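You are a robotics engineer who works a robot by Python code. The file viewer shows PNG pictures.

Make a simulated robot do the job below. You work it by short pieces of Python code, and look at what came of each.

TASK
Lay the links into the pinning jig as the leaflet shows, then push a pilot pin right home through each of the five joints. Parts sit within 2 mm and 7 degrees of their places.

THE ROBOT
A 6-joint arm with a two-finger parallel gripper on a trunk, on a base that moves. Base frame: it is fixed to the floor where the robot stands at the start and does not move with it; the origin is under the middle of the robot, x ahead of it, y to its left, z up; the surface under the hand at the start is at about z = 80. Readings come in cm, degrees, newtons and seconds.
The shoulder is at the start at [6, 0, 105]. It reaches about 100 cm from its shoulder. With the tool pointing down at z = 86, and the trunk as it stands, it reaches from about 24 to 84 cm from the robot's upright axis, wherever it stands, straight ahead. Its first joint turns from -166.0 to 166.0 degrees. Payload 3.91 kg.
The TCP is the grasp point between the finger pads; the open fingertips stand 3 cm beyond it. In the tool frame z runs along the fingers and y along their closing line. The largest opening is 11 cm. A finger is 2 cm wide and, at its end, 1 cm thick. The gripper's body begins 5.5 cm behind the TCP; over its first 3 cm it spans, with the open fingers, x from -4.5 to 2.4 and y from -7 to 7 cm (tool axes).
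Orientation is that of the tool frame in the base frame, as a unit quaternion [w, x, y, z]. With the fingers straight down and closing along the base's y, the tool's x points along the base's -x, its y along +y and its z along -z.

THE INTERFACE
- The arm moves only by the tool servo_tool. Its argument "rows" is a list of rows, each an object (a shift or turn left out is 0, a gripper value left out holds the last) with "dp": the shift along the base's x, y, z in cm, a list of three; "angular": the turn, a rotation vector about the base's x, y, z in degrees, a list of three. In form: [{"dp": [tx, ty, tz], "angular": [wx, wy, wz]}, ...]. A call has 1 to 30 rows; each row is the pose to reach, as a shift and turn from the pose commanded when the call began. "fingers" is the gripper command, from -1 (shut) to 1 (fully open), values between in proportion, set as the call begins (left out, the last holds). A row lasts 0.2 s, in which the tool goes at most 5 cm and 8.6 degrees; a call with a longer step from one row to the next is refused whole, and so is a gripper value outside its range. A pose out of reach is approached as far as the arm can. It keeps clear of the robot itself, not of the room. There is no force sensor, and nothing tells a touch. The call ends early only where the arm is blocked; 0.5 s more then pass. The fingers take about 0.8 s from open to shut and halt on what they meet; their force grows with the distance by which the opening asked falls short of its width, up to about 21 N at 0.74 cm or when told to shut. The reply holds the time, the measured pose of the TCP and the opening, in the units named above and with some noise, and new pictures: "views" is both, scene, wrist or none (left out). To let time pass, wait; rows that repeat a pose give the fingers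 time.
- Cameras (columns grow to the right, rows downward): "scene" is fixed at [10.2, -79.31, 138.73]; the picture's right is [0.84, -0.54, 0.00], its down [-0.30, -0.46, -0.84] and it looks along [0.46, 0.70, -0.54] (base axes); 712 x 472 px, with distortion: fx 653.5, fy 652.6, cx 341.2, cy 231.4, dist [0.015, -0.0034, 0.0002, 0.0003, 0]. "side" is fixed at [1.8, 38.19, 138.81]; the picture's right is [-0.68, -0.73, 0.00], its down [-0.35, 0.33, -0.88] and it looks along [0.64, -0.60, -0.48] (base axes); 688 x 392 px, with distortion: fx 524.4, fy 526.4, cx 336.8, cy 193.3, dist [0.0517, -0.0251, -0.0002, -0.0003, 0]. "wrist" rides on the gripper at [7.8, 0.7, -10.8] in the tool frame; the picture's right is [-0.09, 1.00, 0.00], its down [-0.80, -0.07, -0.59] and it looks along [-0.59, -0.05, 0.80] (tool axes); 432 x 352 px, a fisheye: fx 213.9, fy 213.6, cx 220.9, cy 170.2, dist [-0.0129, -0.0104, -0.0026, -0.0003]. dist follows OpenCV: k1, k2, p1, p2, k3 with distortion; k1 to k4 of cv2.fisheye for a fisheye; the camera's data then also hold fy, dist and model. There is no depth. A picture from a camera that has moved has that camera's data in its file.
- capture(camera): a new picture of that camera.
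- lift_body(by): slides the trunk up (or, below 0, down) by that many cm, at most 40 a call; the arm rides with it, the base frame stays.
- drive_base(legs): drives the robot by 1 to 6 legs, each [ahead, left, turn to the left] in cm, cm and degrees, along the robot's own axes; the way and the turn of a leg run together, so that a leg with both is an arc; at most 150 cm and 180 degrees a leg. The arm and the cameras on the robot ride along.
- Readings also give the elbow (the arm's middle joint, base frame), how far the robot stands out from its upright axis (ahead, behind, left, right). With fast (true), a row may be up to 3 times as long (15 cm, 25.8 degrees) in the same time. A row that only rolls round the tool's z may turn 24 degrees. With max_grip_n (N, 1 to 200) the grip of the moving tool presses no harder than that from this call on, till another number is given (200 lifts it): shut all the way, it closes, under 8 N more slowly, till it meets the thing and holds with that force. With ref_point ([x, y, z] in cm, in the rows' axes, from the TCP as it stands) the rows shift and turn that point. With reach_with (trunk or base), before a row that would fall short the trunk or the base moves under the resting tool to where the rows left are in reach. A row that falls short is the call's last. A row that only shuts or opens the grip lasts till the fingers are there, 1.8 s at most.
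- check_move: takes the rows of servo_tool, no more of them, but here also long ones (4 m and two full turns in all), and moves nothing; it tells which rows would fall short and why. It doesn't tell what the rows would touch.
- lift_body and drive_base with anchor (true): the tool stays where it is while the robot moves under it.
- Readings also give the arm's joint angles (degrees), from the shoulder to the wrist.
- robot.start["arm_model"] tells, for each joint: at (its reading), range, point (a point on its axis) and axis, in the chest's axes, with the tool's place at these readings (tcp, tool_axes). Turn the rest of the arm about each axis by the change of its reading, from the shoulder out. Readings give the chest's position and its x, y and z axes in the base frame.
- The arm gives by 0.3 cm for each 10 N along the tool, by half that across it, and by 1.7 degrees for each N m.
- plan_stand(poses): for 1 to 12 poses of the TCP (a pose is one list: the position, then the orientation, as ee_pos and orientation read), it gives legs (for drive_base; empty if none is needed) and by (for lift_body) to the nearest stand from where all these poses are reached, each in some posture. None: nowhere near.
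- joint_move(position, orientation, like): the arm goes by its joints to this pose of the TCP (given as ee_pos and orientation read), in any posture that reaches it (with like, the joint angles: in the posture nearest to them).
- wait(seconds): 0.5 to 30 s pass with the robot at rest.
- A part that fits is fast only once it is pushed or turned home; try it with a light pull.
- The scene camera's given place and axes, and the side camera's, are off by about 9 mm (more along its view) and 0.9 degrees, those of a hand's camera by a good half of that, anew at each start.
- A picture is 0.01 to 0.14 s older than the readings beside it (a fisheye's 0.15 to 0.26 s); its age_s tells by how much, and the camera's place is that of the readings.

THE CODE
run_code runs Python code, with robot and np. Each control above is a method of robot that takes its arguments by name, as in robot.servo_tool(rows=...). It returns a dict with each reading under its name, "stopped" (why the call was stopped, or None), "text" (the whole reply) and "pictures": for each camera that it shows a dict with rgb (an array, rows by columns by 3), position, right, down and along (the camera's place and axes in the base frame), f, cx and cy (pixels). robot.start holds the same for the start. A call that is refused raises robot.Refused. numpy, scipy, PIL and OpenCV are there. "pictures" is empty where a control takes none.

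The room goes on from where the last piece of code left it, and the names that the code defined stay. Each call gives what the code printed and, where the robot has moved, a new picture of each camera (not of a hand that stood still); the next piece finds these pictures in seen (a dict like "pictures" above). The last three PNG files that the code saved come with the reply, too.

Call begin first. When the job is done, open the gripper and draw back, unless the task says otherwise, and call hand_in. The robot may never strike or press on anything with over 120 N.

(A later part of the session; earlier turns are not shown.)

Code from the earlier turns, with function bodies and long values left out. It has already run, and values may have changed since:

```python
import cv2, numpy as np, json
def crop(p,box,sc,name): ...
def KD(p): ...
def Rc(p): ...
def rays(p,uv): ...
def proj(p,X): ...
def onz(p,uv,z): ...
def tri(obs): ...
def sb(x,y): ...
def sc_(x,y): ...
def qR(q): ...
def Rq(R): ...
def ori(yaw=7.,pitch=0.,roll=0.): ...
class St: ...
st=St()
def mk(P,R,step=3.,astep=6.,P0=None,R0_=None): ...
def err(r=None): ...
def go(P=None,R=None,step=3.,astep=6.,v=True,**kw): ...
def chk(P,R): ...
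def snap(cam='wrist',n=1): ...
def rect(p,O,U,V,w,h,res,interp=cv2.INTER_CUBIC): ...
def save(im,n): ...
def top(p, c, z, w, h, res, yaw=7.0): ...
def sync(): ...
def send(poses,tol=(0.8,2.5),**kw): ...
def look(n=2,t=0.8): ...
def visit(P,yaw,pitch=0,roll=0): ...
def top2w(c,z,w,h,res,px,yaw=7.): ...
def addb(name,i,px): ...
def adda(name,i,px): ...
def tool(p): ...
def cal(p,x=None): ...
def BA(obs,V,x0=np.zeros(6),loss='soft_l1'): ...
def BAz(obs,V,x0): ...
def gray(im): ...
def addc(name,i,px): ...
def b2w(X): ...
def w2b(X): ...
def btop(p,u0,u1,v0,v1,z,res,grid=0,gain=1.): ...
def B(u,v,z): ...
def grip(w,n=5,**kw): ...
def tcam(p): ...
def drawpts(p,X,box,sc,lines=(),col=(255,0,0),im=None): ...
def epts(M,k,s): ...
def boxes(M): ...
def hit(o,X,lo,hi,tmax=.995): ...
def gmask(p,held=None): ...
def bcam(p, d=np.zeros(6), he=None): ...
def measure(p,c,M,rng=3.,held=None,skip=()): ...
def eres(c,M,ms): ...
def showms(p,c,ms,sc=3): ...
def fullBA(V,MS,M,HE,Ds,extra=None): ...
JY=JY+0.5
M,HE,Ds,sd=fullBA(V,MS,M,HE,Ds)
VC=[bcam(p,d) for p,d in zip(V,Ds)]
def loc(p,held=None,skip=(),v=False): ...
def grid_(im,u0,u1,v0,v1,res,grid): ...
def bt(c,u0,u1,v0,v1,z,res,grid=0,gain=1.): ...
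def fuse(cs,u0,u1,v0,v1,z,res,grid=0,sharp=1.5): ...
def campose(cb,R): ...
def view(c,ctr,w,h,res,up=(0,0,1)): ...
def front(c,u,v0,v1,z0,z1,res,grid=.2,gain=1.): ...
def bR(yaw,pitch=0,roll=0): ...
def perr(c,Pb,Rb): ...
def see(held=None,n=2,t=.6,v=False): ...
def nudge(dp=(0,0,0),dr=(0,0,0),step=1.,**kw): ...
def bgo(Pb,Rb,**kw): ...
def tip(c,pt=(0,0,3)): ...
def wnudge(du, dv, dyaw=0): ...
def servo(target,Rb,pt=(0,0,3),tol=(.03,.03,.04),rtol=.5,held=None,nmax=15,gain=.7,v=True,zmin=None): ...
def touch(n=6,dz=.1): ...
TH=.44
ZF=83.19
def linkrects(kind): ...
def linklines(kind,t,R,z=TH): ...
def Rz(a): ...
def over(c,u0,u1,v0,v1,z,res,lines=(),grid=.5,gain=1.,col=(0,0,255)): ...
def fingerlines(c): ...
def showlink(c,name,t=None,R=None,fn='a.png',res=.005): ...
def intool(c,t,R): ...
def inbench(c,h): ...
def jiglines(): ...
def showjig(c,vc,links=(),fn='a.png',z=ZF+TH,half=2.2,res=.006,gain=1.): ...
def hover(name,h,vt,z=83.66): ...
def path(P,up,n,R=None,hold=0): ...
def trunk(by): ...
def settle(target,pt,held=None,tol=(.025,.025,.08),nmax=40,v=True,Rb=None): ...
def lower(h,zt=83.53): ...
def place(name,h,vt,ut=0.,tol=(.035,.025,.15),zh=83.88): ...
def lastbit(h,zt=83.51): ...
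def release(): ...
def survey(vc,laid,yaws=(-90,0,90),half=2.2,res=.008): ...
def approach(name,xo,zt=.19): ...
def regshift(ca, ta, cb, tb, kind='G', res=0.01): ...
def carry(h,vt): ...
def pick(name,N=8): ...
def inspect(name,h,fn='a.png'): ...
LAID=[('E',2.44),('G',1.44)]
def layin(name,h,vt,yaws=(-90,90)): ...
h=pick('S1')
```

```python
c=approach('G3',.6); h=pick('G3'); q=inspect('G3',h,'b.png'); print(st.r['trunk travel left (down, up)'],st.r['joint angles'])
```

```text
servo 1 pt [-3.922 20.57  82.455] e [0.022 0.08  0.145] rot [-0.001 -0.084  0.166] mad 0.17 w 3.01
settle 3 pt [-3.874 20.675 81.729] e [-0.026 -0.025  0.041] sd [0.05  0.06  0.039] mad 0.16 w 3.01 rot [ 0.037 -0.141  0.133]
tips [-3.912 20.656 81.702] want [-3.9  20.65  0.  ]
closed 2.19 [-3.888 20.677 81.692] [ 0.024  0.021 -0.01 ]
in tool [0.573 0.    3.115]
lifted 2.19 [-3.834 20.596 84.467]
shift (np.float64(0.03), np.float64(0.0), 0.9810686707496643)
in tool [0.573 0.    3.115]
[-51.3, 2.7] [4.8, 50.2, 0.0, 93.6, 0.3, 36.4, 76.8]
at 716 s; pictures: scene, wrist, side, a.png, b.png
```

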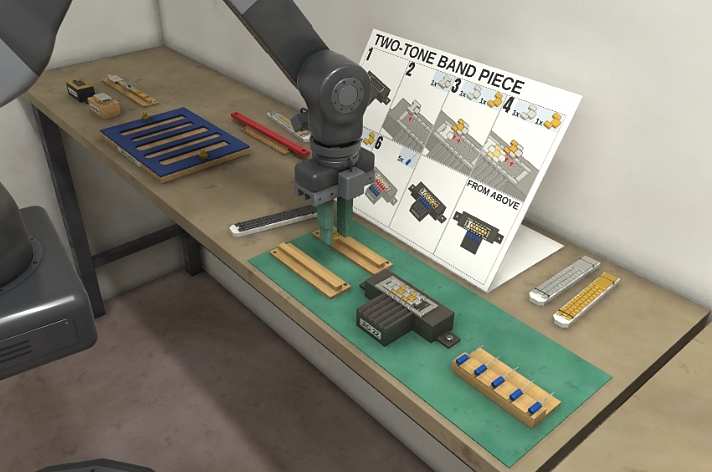

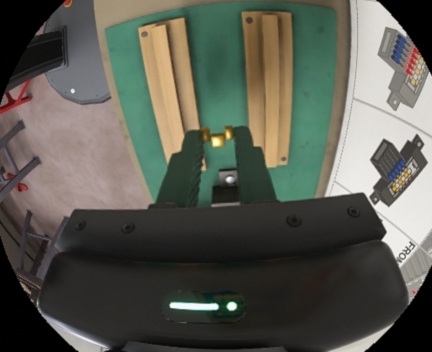

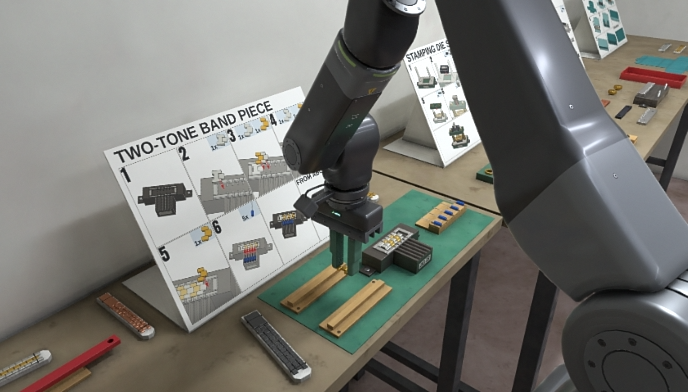

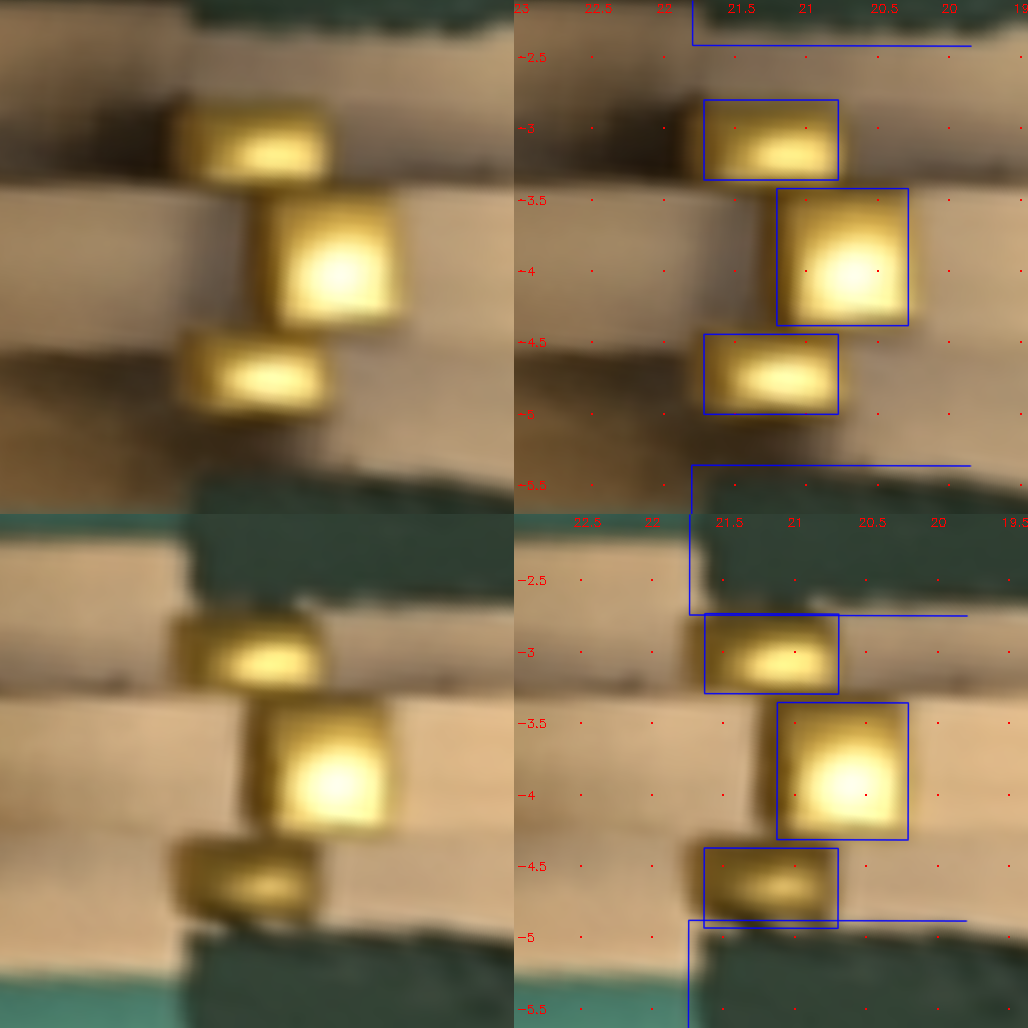

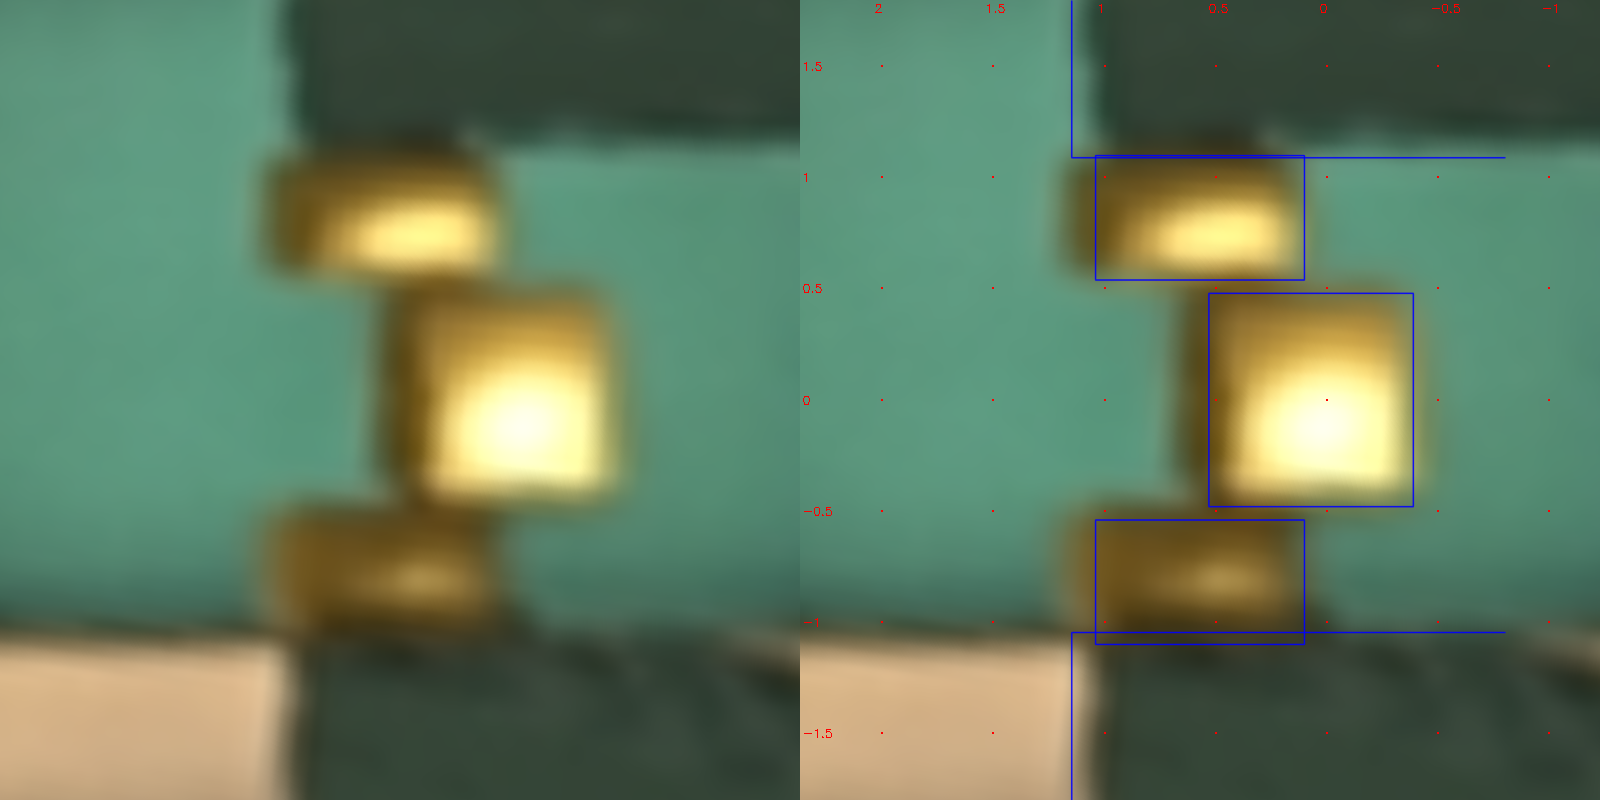

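```python
nudge((0,0,6),step=3); trunk(-5)
h[0][0]=.585;h[0][1]=.015
cs=layin('G3',h,-2.552,yaws=(-90,))
cs=survey(0,LAID,yaws=(-90,0,90),half=4.4,res=.015)
L=[]
for kind,v in LAID: L+=linklines(kind,[0,v,ZF],np.eye(3))
save(np.vstack([over(c,-1.8,1.8,-4.4,4.4,ZF+TH,.007,L,grid=0) for c in cs]),'b.png')
```

```text
servo 1 pt [ 0.06  -2.619 84.043] e [-0.06   0.067  0.107] rot [-0.27   0.035  0.158] mad 0.18 w 2.19
settle 5 pt [-0.003 -2.552 83.922] e [ 0.003  0.    -0.042] sd [0.027 0.058 0.049] mad 0.18 w 2.19 rot [-0.275 -0.001  0.16 ]
link [-0.001 -2.598 83.409] tips [-0.018 -3.183 83.521] w 2.19
settle 11 pt [ 0.008 -2.565 83.894] e [-0.008  0.013 -0.014] sd [0.069 0.038 0.061] mad 0.17 w 2.19 rot [-0.267 -0.026  0.124]
link [-0.003 -2.604 83.393] tips [-0.02  -3.189 83.505] w 2.19
settle 16 pt [-0.014 -2.534 83.773] e [ 0.014 -0.018  0.107] sd [0.061 0.062 0.062] mad 0.19 w 2.19 rot [-0.312 -0.015  0.156]
link [-0.01  -2.561 83.478] tips [-0.027 -3.147 83.589] w 2.19
link [ 0.048 -2.5   83.387] tips [ 0.032 -3.085 83.498]
open 2.88 [-0.043 -3.142 83.522]
at 788 s; pictures: scene, wrist, side, a.png, b.png
```

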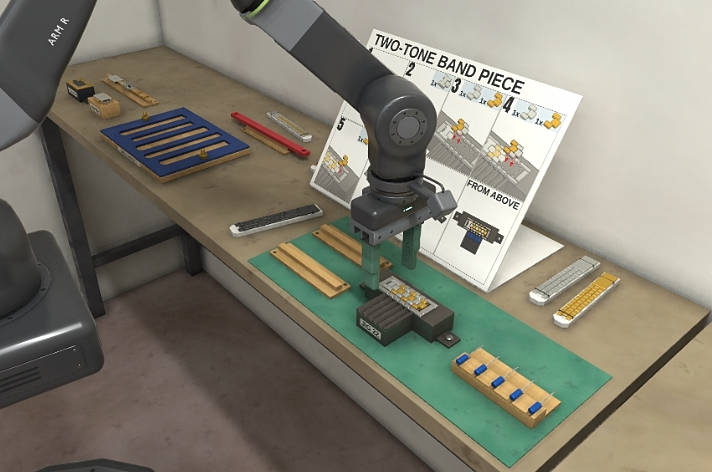

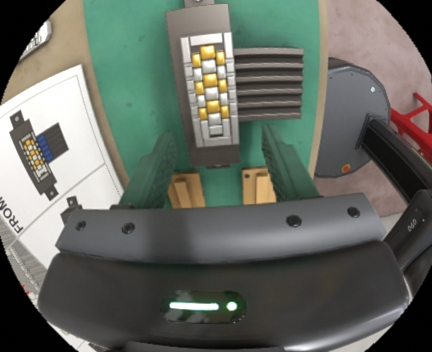

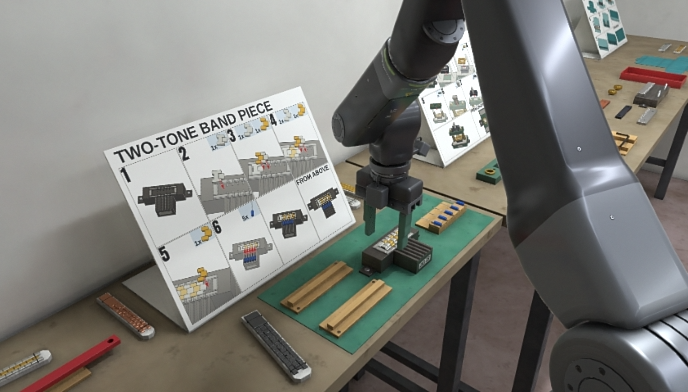

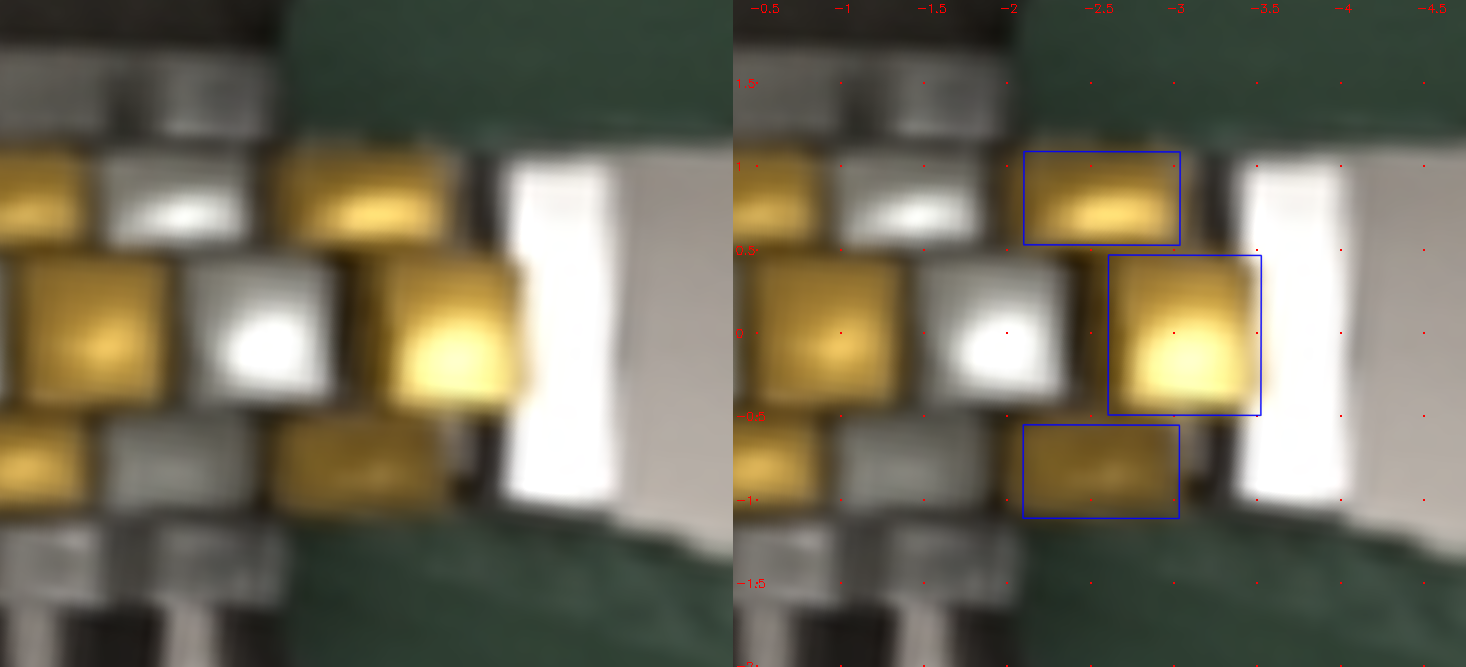

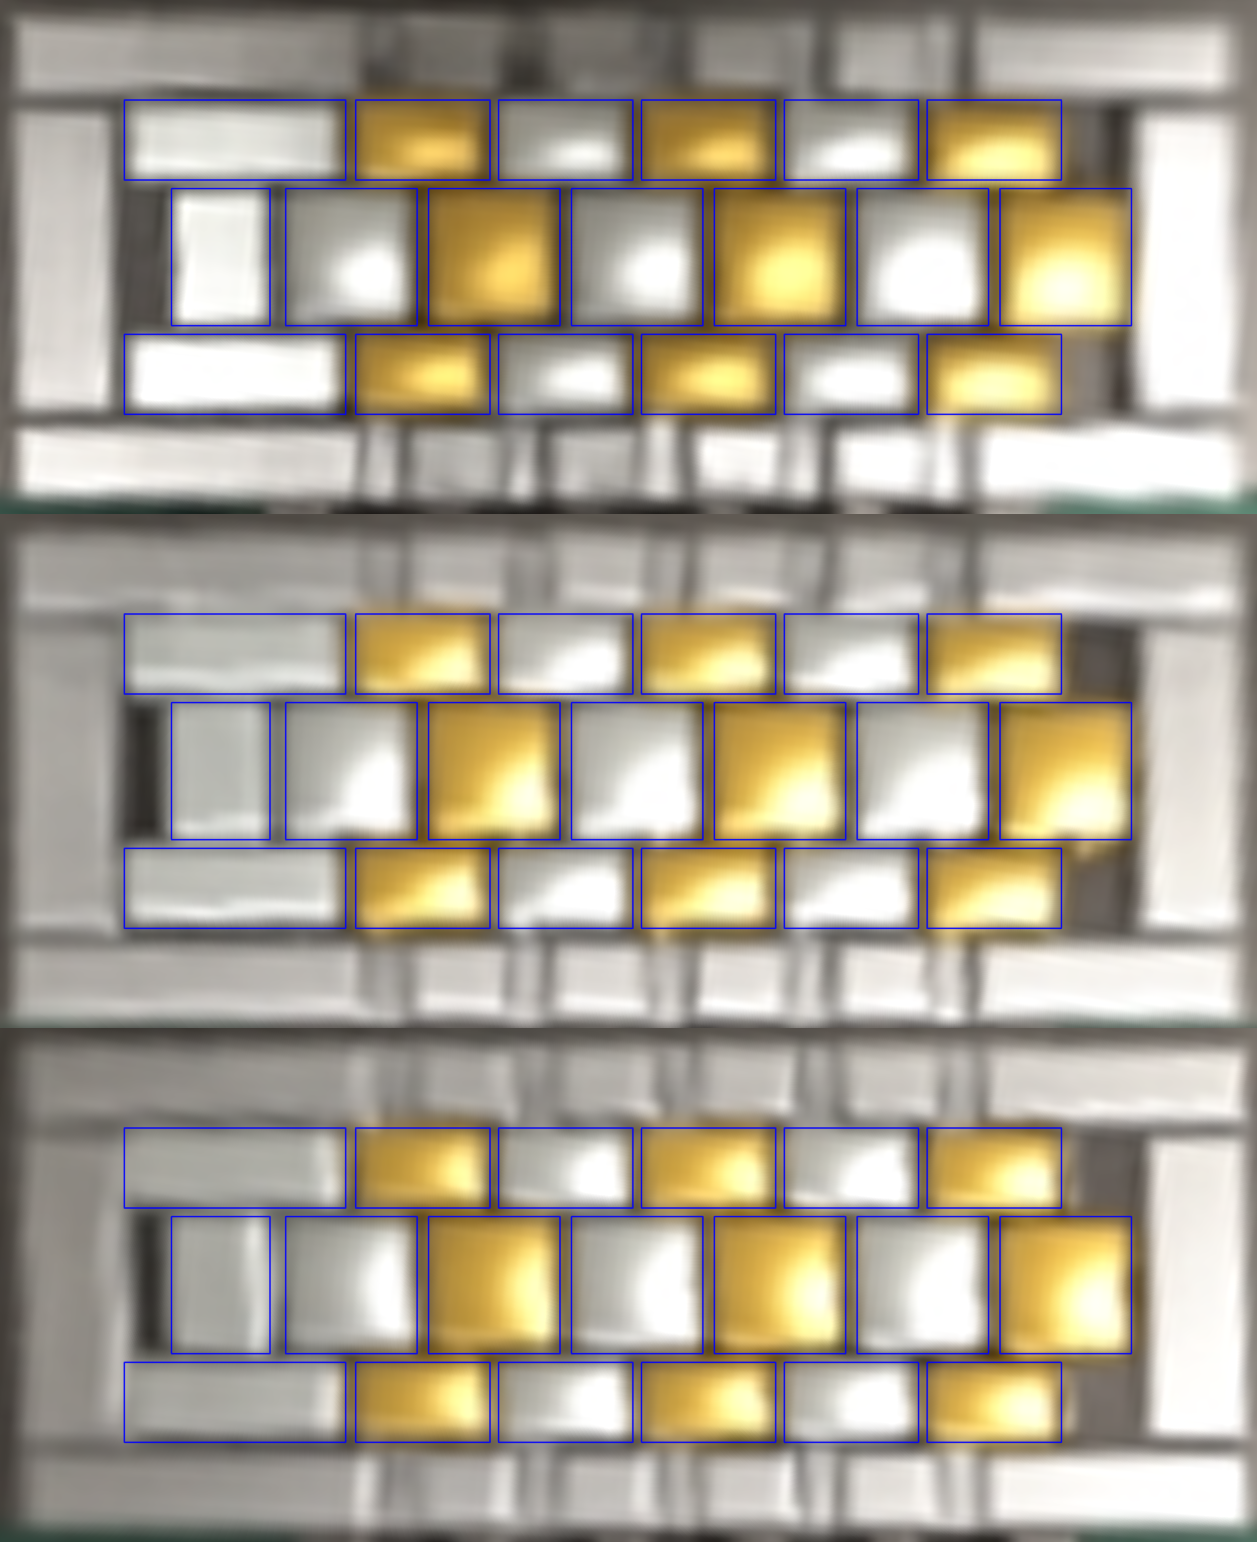

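```python
bgo([0,0,94],bR(90)); bgo([0,0,95],bR(0))
R=ori(JY,48); P=campose([-10.5,-.3,89.3],R)
go(P+[0,0,5],R,v=False); go(P,R,v=False); O3=loc(look(4),v=True)
save(front(O3,-1.1,-3.8,3.8,82.6,84.4,.005,grid=0,gain=1.3),'a.png')
go(P+[0,0,5],R,v=False); bgo([0,0,95],bR(0)); print(st.r['joint angles'])
pv=[VC[i] for i in (28,29,30,31,32,36,37)]
save(np.vstack([fuse(pv,-3.9,2.3,-24,-11,z,.01,.5,1) for z in (82.0,82.25)]),'b.png')
```

```text
loc [ 1.658 -1.288 88.295] mad 0.14 n 252 sd [0.015 0.005 0.006] d [-0.144 -0.094  0.052 -0.001 -0.122 -0.08 ]
[20.4, 44.3, 0.0, 78.4, -0.6, 57.6, -28.3]
at 799 s; pictures: scene, wrist, side, a.png, b.png
```

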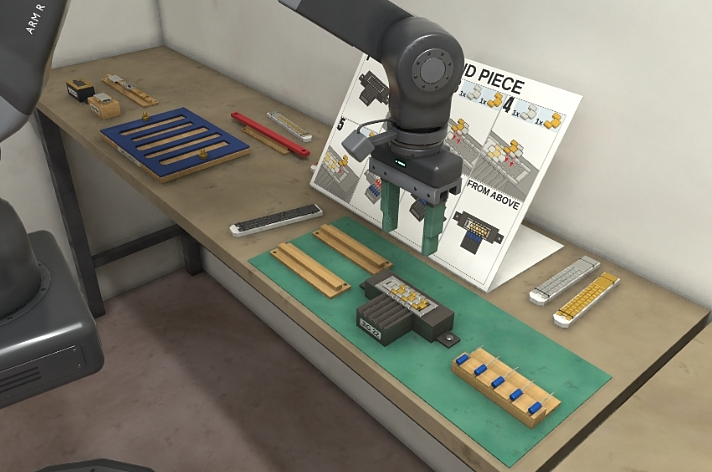

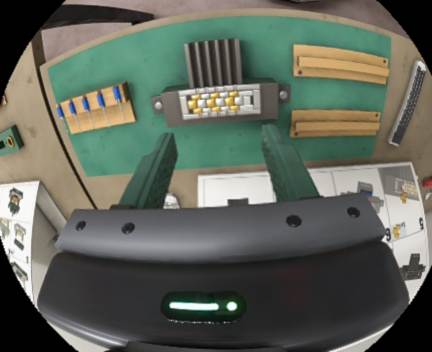

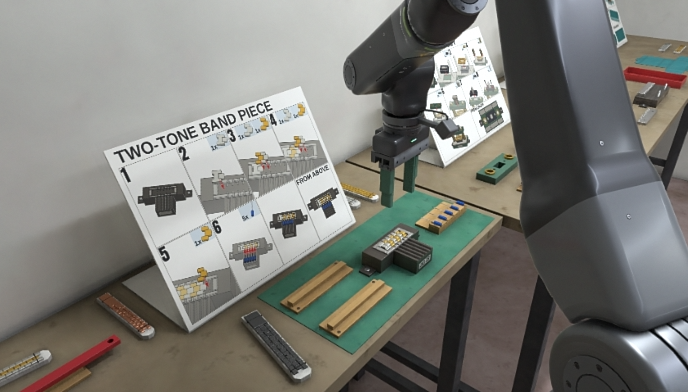

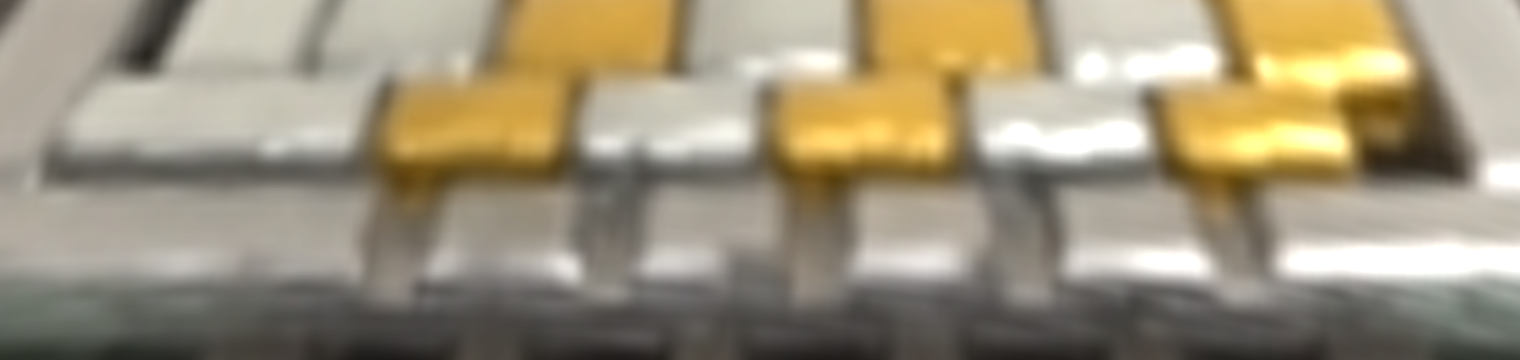

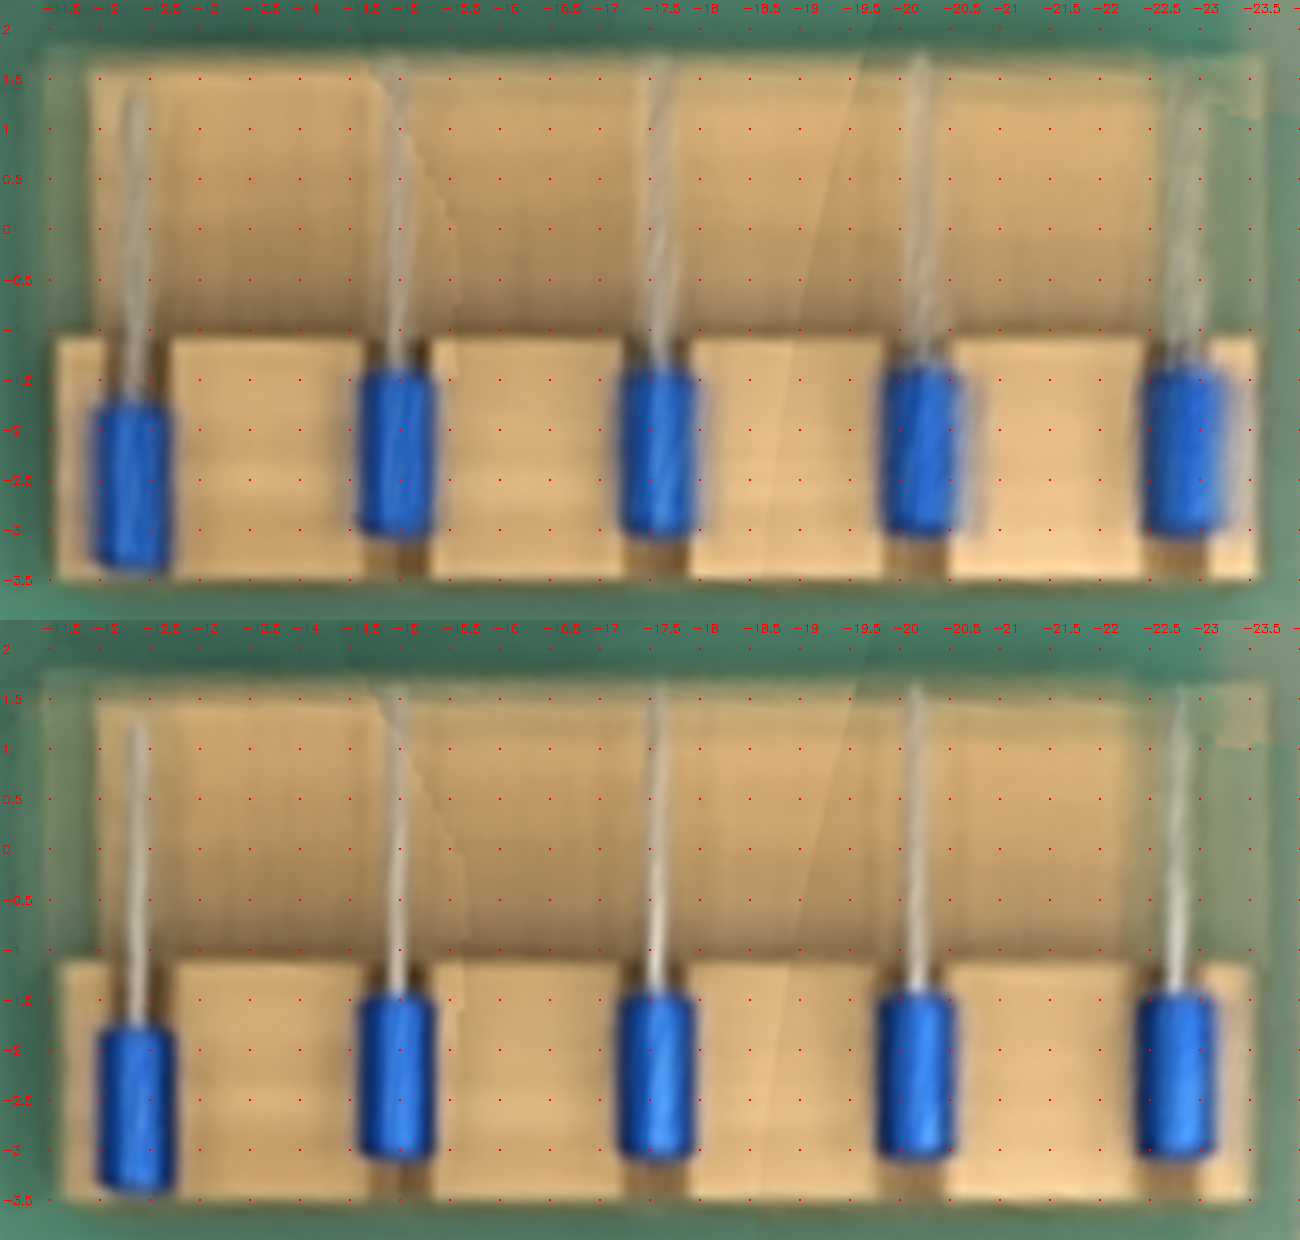

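```python
M['pk_v0']=-23.575; M['pk_v1']=-11.57; M['pk_z']=81.99
RP=bR(-180)
PIN=[(-2.60,-12.37),(-2.265,-14.96),(-2.26,-17.56),(-2.26,-20.16),(-2.26,-22.75)]; ZP=82.22; HR=.375; HL=.83; SL=3.05
def pinlines(t,R=np.eye(3)):
    f=lambda q:np.array(t)+R@np.array(q,float)
    P=[f(q) for q in([-HL,-HR,0],[HL,-HR,0],[HL,HR,0],[-HL,HR,0])]
    return [(P[i],P[(i+1)%4]) for i in range(4)]+[(f([HL,s*.1,0]),f([HL+SL,s*.1,0])) for s in(-1,1)]+[(f([HL+SL,-.1,0]),f([HL+SL,.1,0]))]
def showpin(c,t,R=np.eye(3),res=.009,fn='a.png',ext=(-1.6,4.6),hw=1.5):
    box=(t[0]+ext[0],t[0]+ext[1],t[1]-hw,t[1]+hw)
    im=np.hstack([bt(c,*box,t[2],res),over(c,*box,t[2],res,pinlines(t,R)+fingerlines(c),col=(255,0,0))])
    if fn: save(im,fn)
    return im
def papproach(k):
    u,v=PIN[k]; bgo([u,v,89],RP); grip(1.6); bgo([u,v,86.2],RP)
    servo([u,v,83.1],RP,tol=(.12,.12,.2),rtol=.45); zt=ZP-.14
    nudge((0,0,zt+.25-tip(st.c)[2]),step=.5)
    settle([u,v,zt+.25],(0,0,3),tol=(.1,.05,.12),Rb=RP)
    for j in range(5):
        d=zt-tip(st.c)[2]
        if abs(d)<.04: break
        trunk(d); see(n=1)
    c=see(n=3); print('tips',tip(c),c['sd'][:3]); return c
bgo([0,-4,93],bR(-90)); bgo([-2,-10,91],RP); print(st.r['joint angles'])
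c=papproach(0); showpin(c,[*PIN[0],ZP]);
```

```text
[30.2, 52.7, 0.0, 69.6, 0.4, 57.4, 141.4]
servo 1 pt [ -2.609 -12.386  83.187] e [ 0.009  0.016 -0.087] rot [-0.242  0.157  0.131] mad 0.12 w 1.66
settle 0 pt [ -2.557 -12.357  82.336] e [-0.043 -0.013 -0.006] sd [0. 0. 0.] mad 0.12 w 1.66 rot [-0.234  0.106  0.128]
tips [ -2.59  -12.367  82.027] [0.009 0.01  0.008]
at 821 s; pictures: scene, wrist, side, a.png
```

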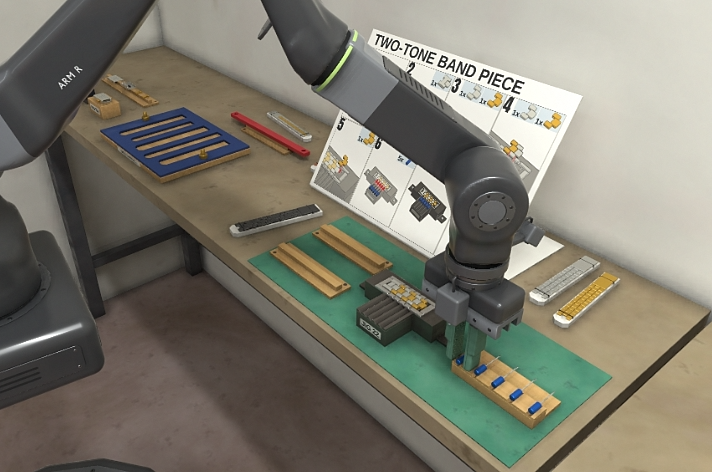

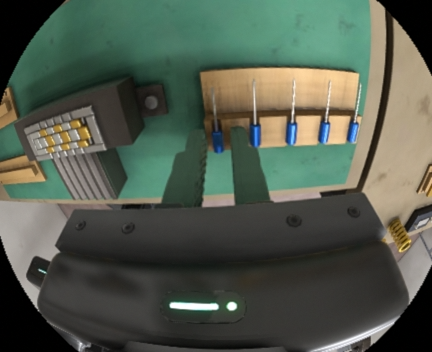

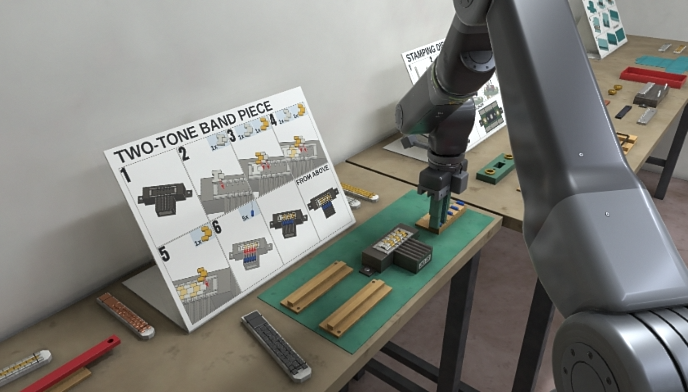

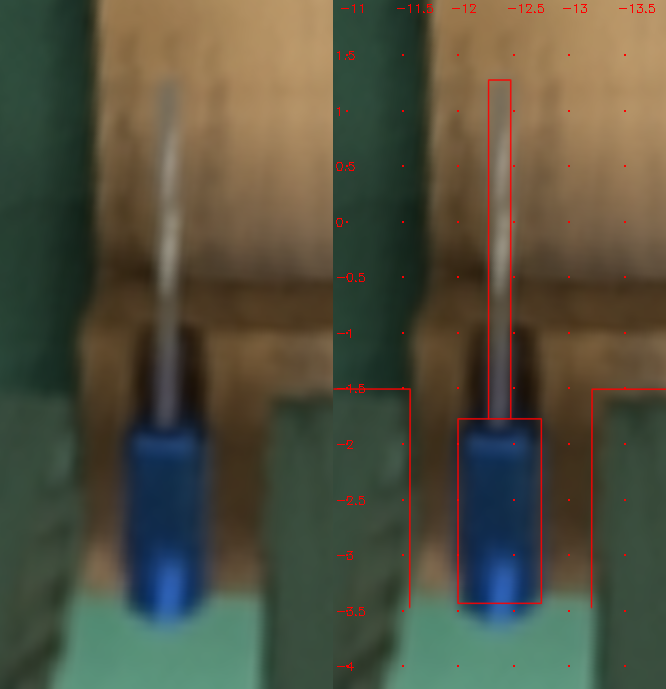

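```python
HP=((-1.1,4.2),(-.4,.4),(2.4,3.25)); AP=np.array([[1.,0,0],[0,-1,0],[0,0,-1]])
def ppick(k):
    grip(0,n=9,max_grip_n=8); c=see(HP,n=3); print('closed',st.r['width'],tip(c))
    t=intool(c,[*PIN[k],ZP],np.eye(3))[0]; t[1]=0; h=(t,AP); print('in tool',t)
    i0=showpin(c,*inbench(c,h),fn=None)
    trunk(.7); nudge((0,0,3.2),step=1); c=see(HP,n=3); print('lifted',st.r['width'])
    save(np.hstack([i0,showpin(c,*inbench(c,h),fn=None)]),'a.png'); return h
hp=ppick(0); print(st.c['tR'])
```

```text
closed 0.73 [ -2.549 -12.344  82.083]
in tool [-0.051  0.     2.863]
lifted 0.73
[[ 1.    -0.002  0.001]
 [-0.002 -1.     0.006]
 [ 0.001 -0.006 -1.   ]]
at 826 s; pictures: scene, wrist, side, a.png
```

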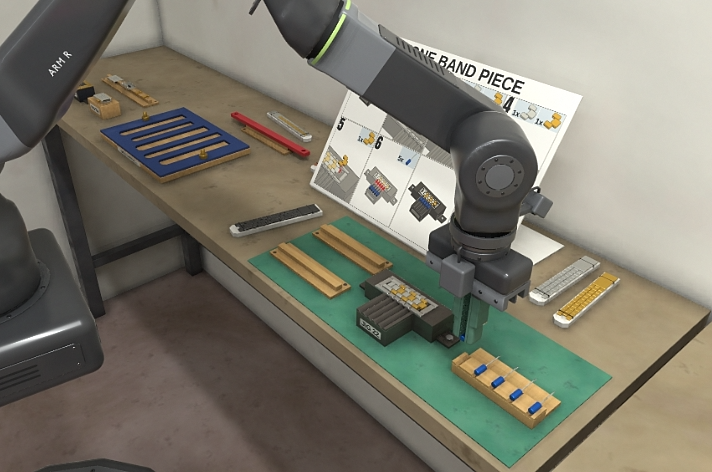

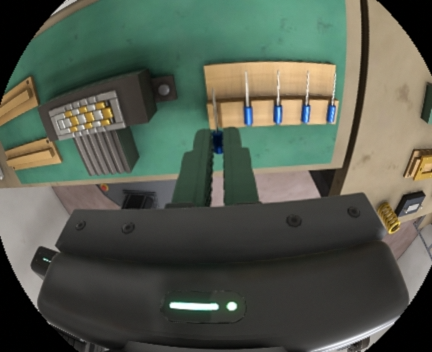

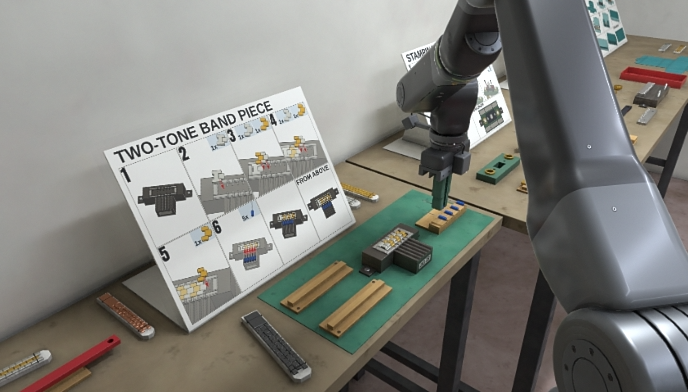

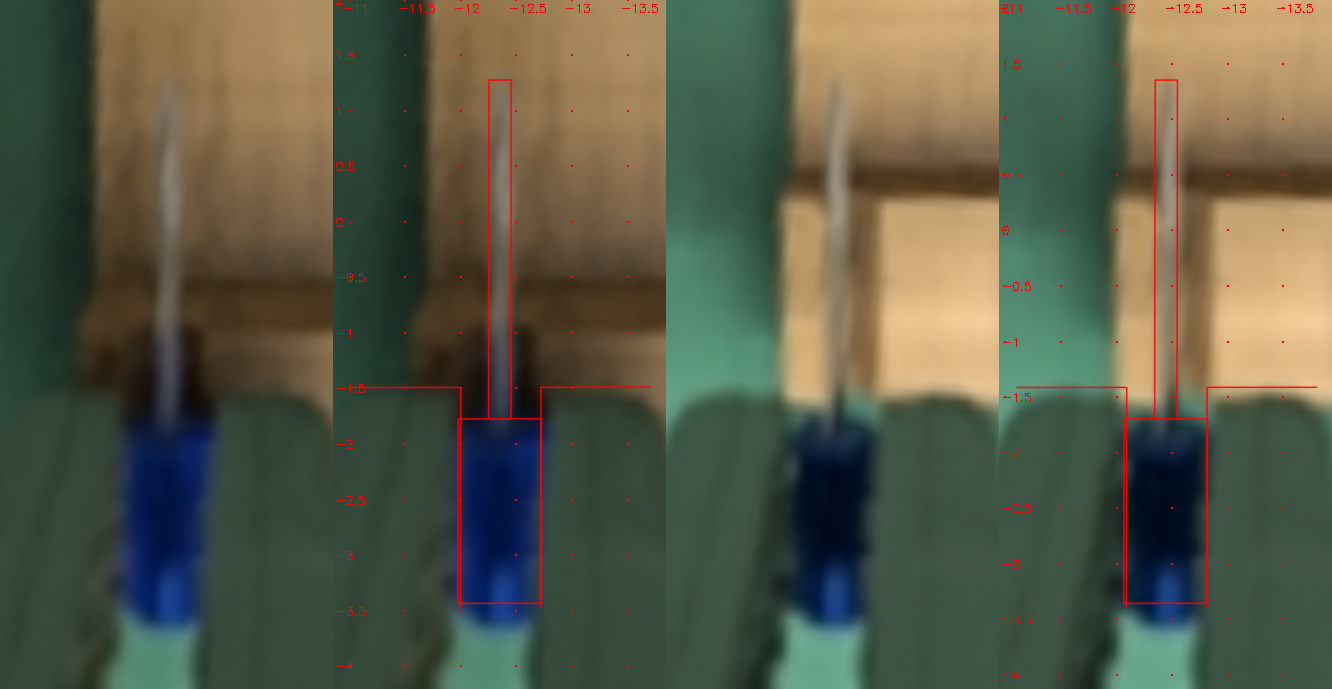

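```python
GV=[1.70,.70,-.30,-1.30,-2.30]; ZA=83.41; UC=-5.68
def play(k,h):
    v=GV[k]; bgo([*w2b(st.P)[:2],89],RP); bgo([UC,v,89],RP,step=2); bgo([UC,v,87.4],RP,step=1)
    servo([UC,v,84.3],RP,pt=h[0],held=HP,tol=(.12,.12,.15),rtol=.4)
    for a in range(4):
        settle([UC,v,83.95],h[0],HP,tol=(.07,.035,.15),Rb=RP)
        trunk(ZA+.05-tip(st.c,h[0])[2]); c=see(HP,n=1); e=tip(c,h[0])-[UC,v,ZA]; print('pin off by',e)
        if abs(e[1])<.07 and abs(e[0])<.11 and e[2]<.14: break
        trunk(.6)
    else: raise RuntimeError('not lined up')
    i0=showpin(c,*inbench(c,h),fn=None,ext=(-1.6,5.2))
    grip(1.3,n=6); trunk(.9); c=see(n=3)
    save(np.hstack([i0,showpin(c,[UC,v,ZA],fn=None,ext=(-1.6,5.2))]),'a.png')
play(0,hp)
```

```text
servo 1 pt [-5.66   1.691 84.158] e [-0.02   0.009  0.142] rot [-0.044  0.299  0.099] mad 0.20 w 0.73
STOPPED/SHORT (array([-0.446, -0.152,  0.681]), array([ 0.139, -0.335, -0.153])) clock: 833.8
ee_pos: [48.65, -24.13, 86.98]
orientation: [-0.001, 0.997, 0.071, 0.003]
width: 0.73
joint angles: [21.9, 48.5, 0.0, 90.9, 0.3, 40.4, 149.6]
elbow: [32.78, -10.94, 138.11]
joints allow a turn about the tool's z of: [20.0, -320.0]
trunk travel left (down, up): [-47.5, 6.5]
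robot x, y, heading: [0.22, -0.21, 0.2]
stands out: [58.9, 28.0, 28.0, 30.1]
chest position: [0.12, -0.04, 105.79]
chest axes: [[1.0, 0.0, -0.0013], [0.0, 1.0, 0.0008], [0.0013, -0.0008, 1.0]]
Traceback (most recent call last):
  File "code51", line 15, in <module>
    play(0,hp)
    ~~~~^^^^^^
  File "code51", line 7, in play
    settle([UC,v,83.95],h[0],HP,tol=(.07,.035,.15),Rb=RP)
    ~~~~~~^^^^^^^^^^^^^^^^^^^^^^^^^^^^^^^^^^^^^^^^^^^^^^^
  File "code32", line 9, in settle
    if np.linalg.norm(Pn-st.P)<.1: send([(Pn+[0,0,.2],st.R),(Pn,st.R)])
                                   ~~~~^^^^^^^^^^^^^^^^^^^^^^^^^^^^^^^^
  File "code8", line 12, in send
    print('STOPPED/SHORT',e,r['text']); sync(); raise RuntimeError('stopped')
                                                ^^^^^^^^^^^^^^^^^^^^^^^^^^^^^
RuntimeError: stopped
at 834 s; pictures: scene, wrist, side
```

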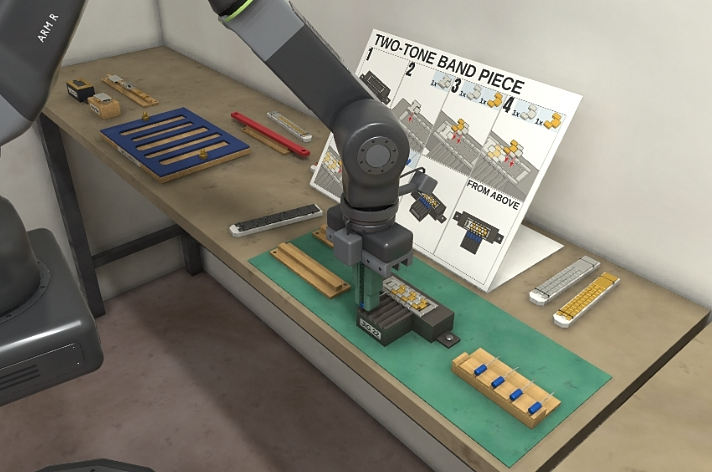

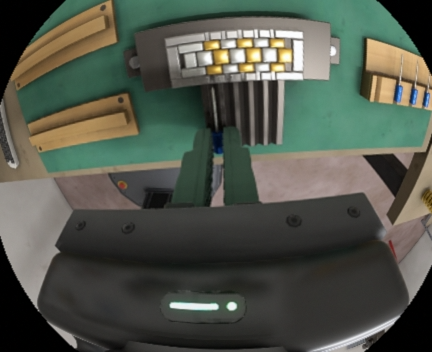

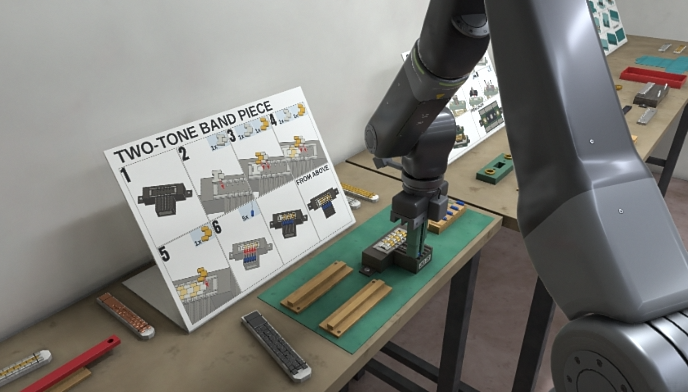

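```python
def trunk(by):
    r=robot.lift_body(by=float(by)); st.r=r; st.P=np.array(r['ee_pos'])
    if r['stopped']: print(r['text'])
    return r
c=see(HP,n=2,v=True); print(tip(c,hp[0]))
play(0,hp)
```

```text
loc [-5.713  1.707 86.891] mad 0.18 n 249 sd [0.007 0.006 0.008] d [-0.053  0.074 -0.094  0.061 -0.034 -0.014]
[-5.747  1.707 84.027]
servo 1 pt [-5.611  1.686 84.234] e [-0.069  0.014  0.066] rot [ 0.289 -0.117  0.081] mad 0.18 w 0.73
settle 1 pt [-5.663  1.699 83.865] e [-0.017  0.001  0.085] sd [0.027 0.006 0.185] mad 0.19 w 0.73 rot [ 0.257 -0.064  0.09 ]
pin off by [ 0.018 -0.004  0.054]
at 844 s; pictures: scene, wrist, side, a.png
```

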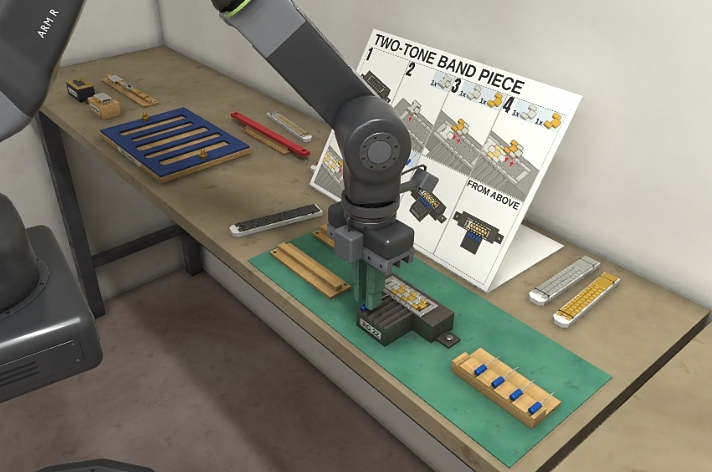

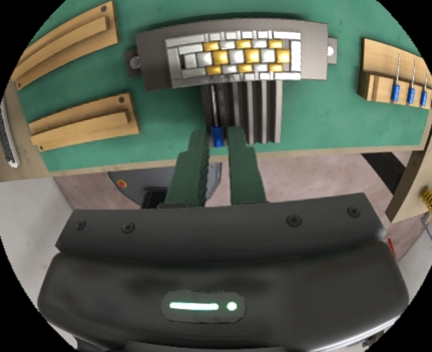

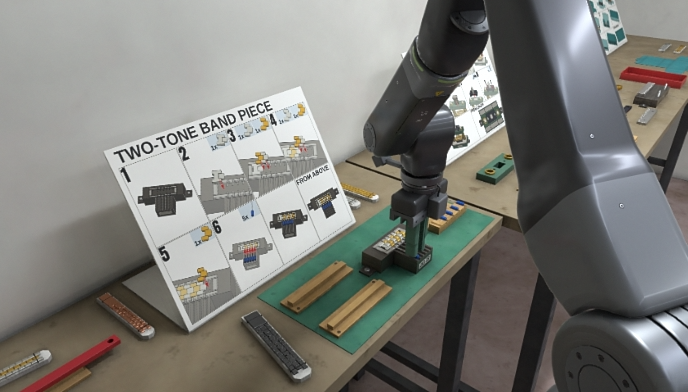

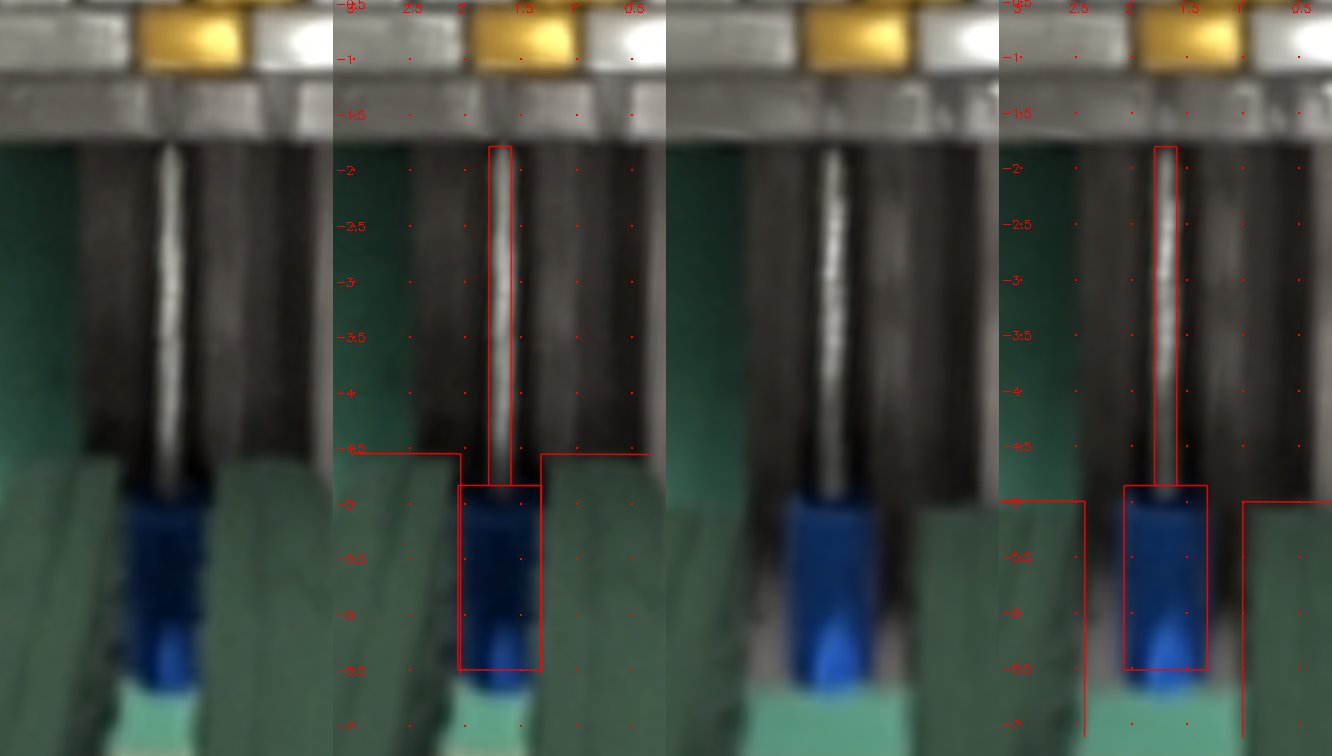

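```python
ZT=83.30
def behind(k,u=-7.85):
    v=GV[k]; bgo([u,v,87.7],RP); grip(0,n=6,max_grip_n=15)
    servo([u,v,84.0],RP,tol=(.1,.1,.15),rtol=.4); nudge((0,0,ZT+.03-tip(st.c)[2]),step=.4)
    return settle([u,v,ZT],(0,0,3),tol=(.12,.07,.04),Rb=RP)
def blue(c,v):
    im=bt(c,-7,-1,v-.2,v+.2,ZA+.3,.01).astype(float).mean(1); b=im[:,2]-im[:,0]; u=-1-(np.arange(len(b))+.5)*.01
    th=.5*np.percentile(b,97); ii=np.where((b>th)&(im[:,2]>im[:,1]*1.15))[0]
    return (round(u[ii[0]],2) if len(ii) else None)
def push(k,uend,step=.3,lagmax=.28,b0=None):
    v=GV[k]; c=st.c; st.b0=(tip(c)-w2b(st.P)) if b0 is None else b0
    while True:
        ucmd=(w2b(st.P)+st.b0)[0]
        if ucmd>=uend-.01: break
        e=np.array([0,v,ZT])-tip(st.c)
        nudge((min(step,uend-ucmd),.3*e[1],.4*e[2]),step=.15); c=see(n=1,t=.5); lag=(w2b(st.P)+st.b0)[0]-tip(c)[0]
        print('tips',tip(c),'lag %.2f'%lag,'handle front',blue(c,v),'mad %.2f'%c['mad'])
        if lag>lagmax: print('RESISTANCE'); break
def showrow(fn='a.png',u0=-5.5,res=.008,n=3):
    c=see(n=n); L=[]
    for kind,v in LAID: L+=linklines(kind,[0,v,ZF],np.eye(3))
    save(over(c,u0,2.2,-4,4,ZF+TH,res,L,grid=.5,gain=1.2),fn); return c
c=behind(0); print(blue(c,GV[0]))
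push(0,-6.5); showrow(u0=-6.2);
```

```text
servo 1 pt [-7.933  1.755 83.96 ] e [ 0.083 -0.055  0.04 ] rot [ 0.132 -0.214  0.062] mad 0.13 w 0.0
settle 3 pt [-7.873  1.735 83.295] e [ 0.023 -0.035  0.005] sd [0.072 0.094 0.081] mad 0.12 w 0.0 rot [ 0.178 -0.202  0.039]
-4.93
tips [-7.538  1.71  83.23 ] lag -0.03 handle front -4.93 mad 0.13
tips [-7.266  1.739 83.283] lag -0.01 handle front -4.69 mad 0.12
tips [-7.041  1.726 83.23 ] lag 0.07 handle front -4.44 mad 0.11
tips [-6.659  1.627 83.296] lag -0.01 handle front -4.03 mad 0.16
tips [-6.47   1.689 83.327] lag -0.03 handle front -3.9 mad 0.17
at 860 s; pictures: scene, wrist, side, a.png
```

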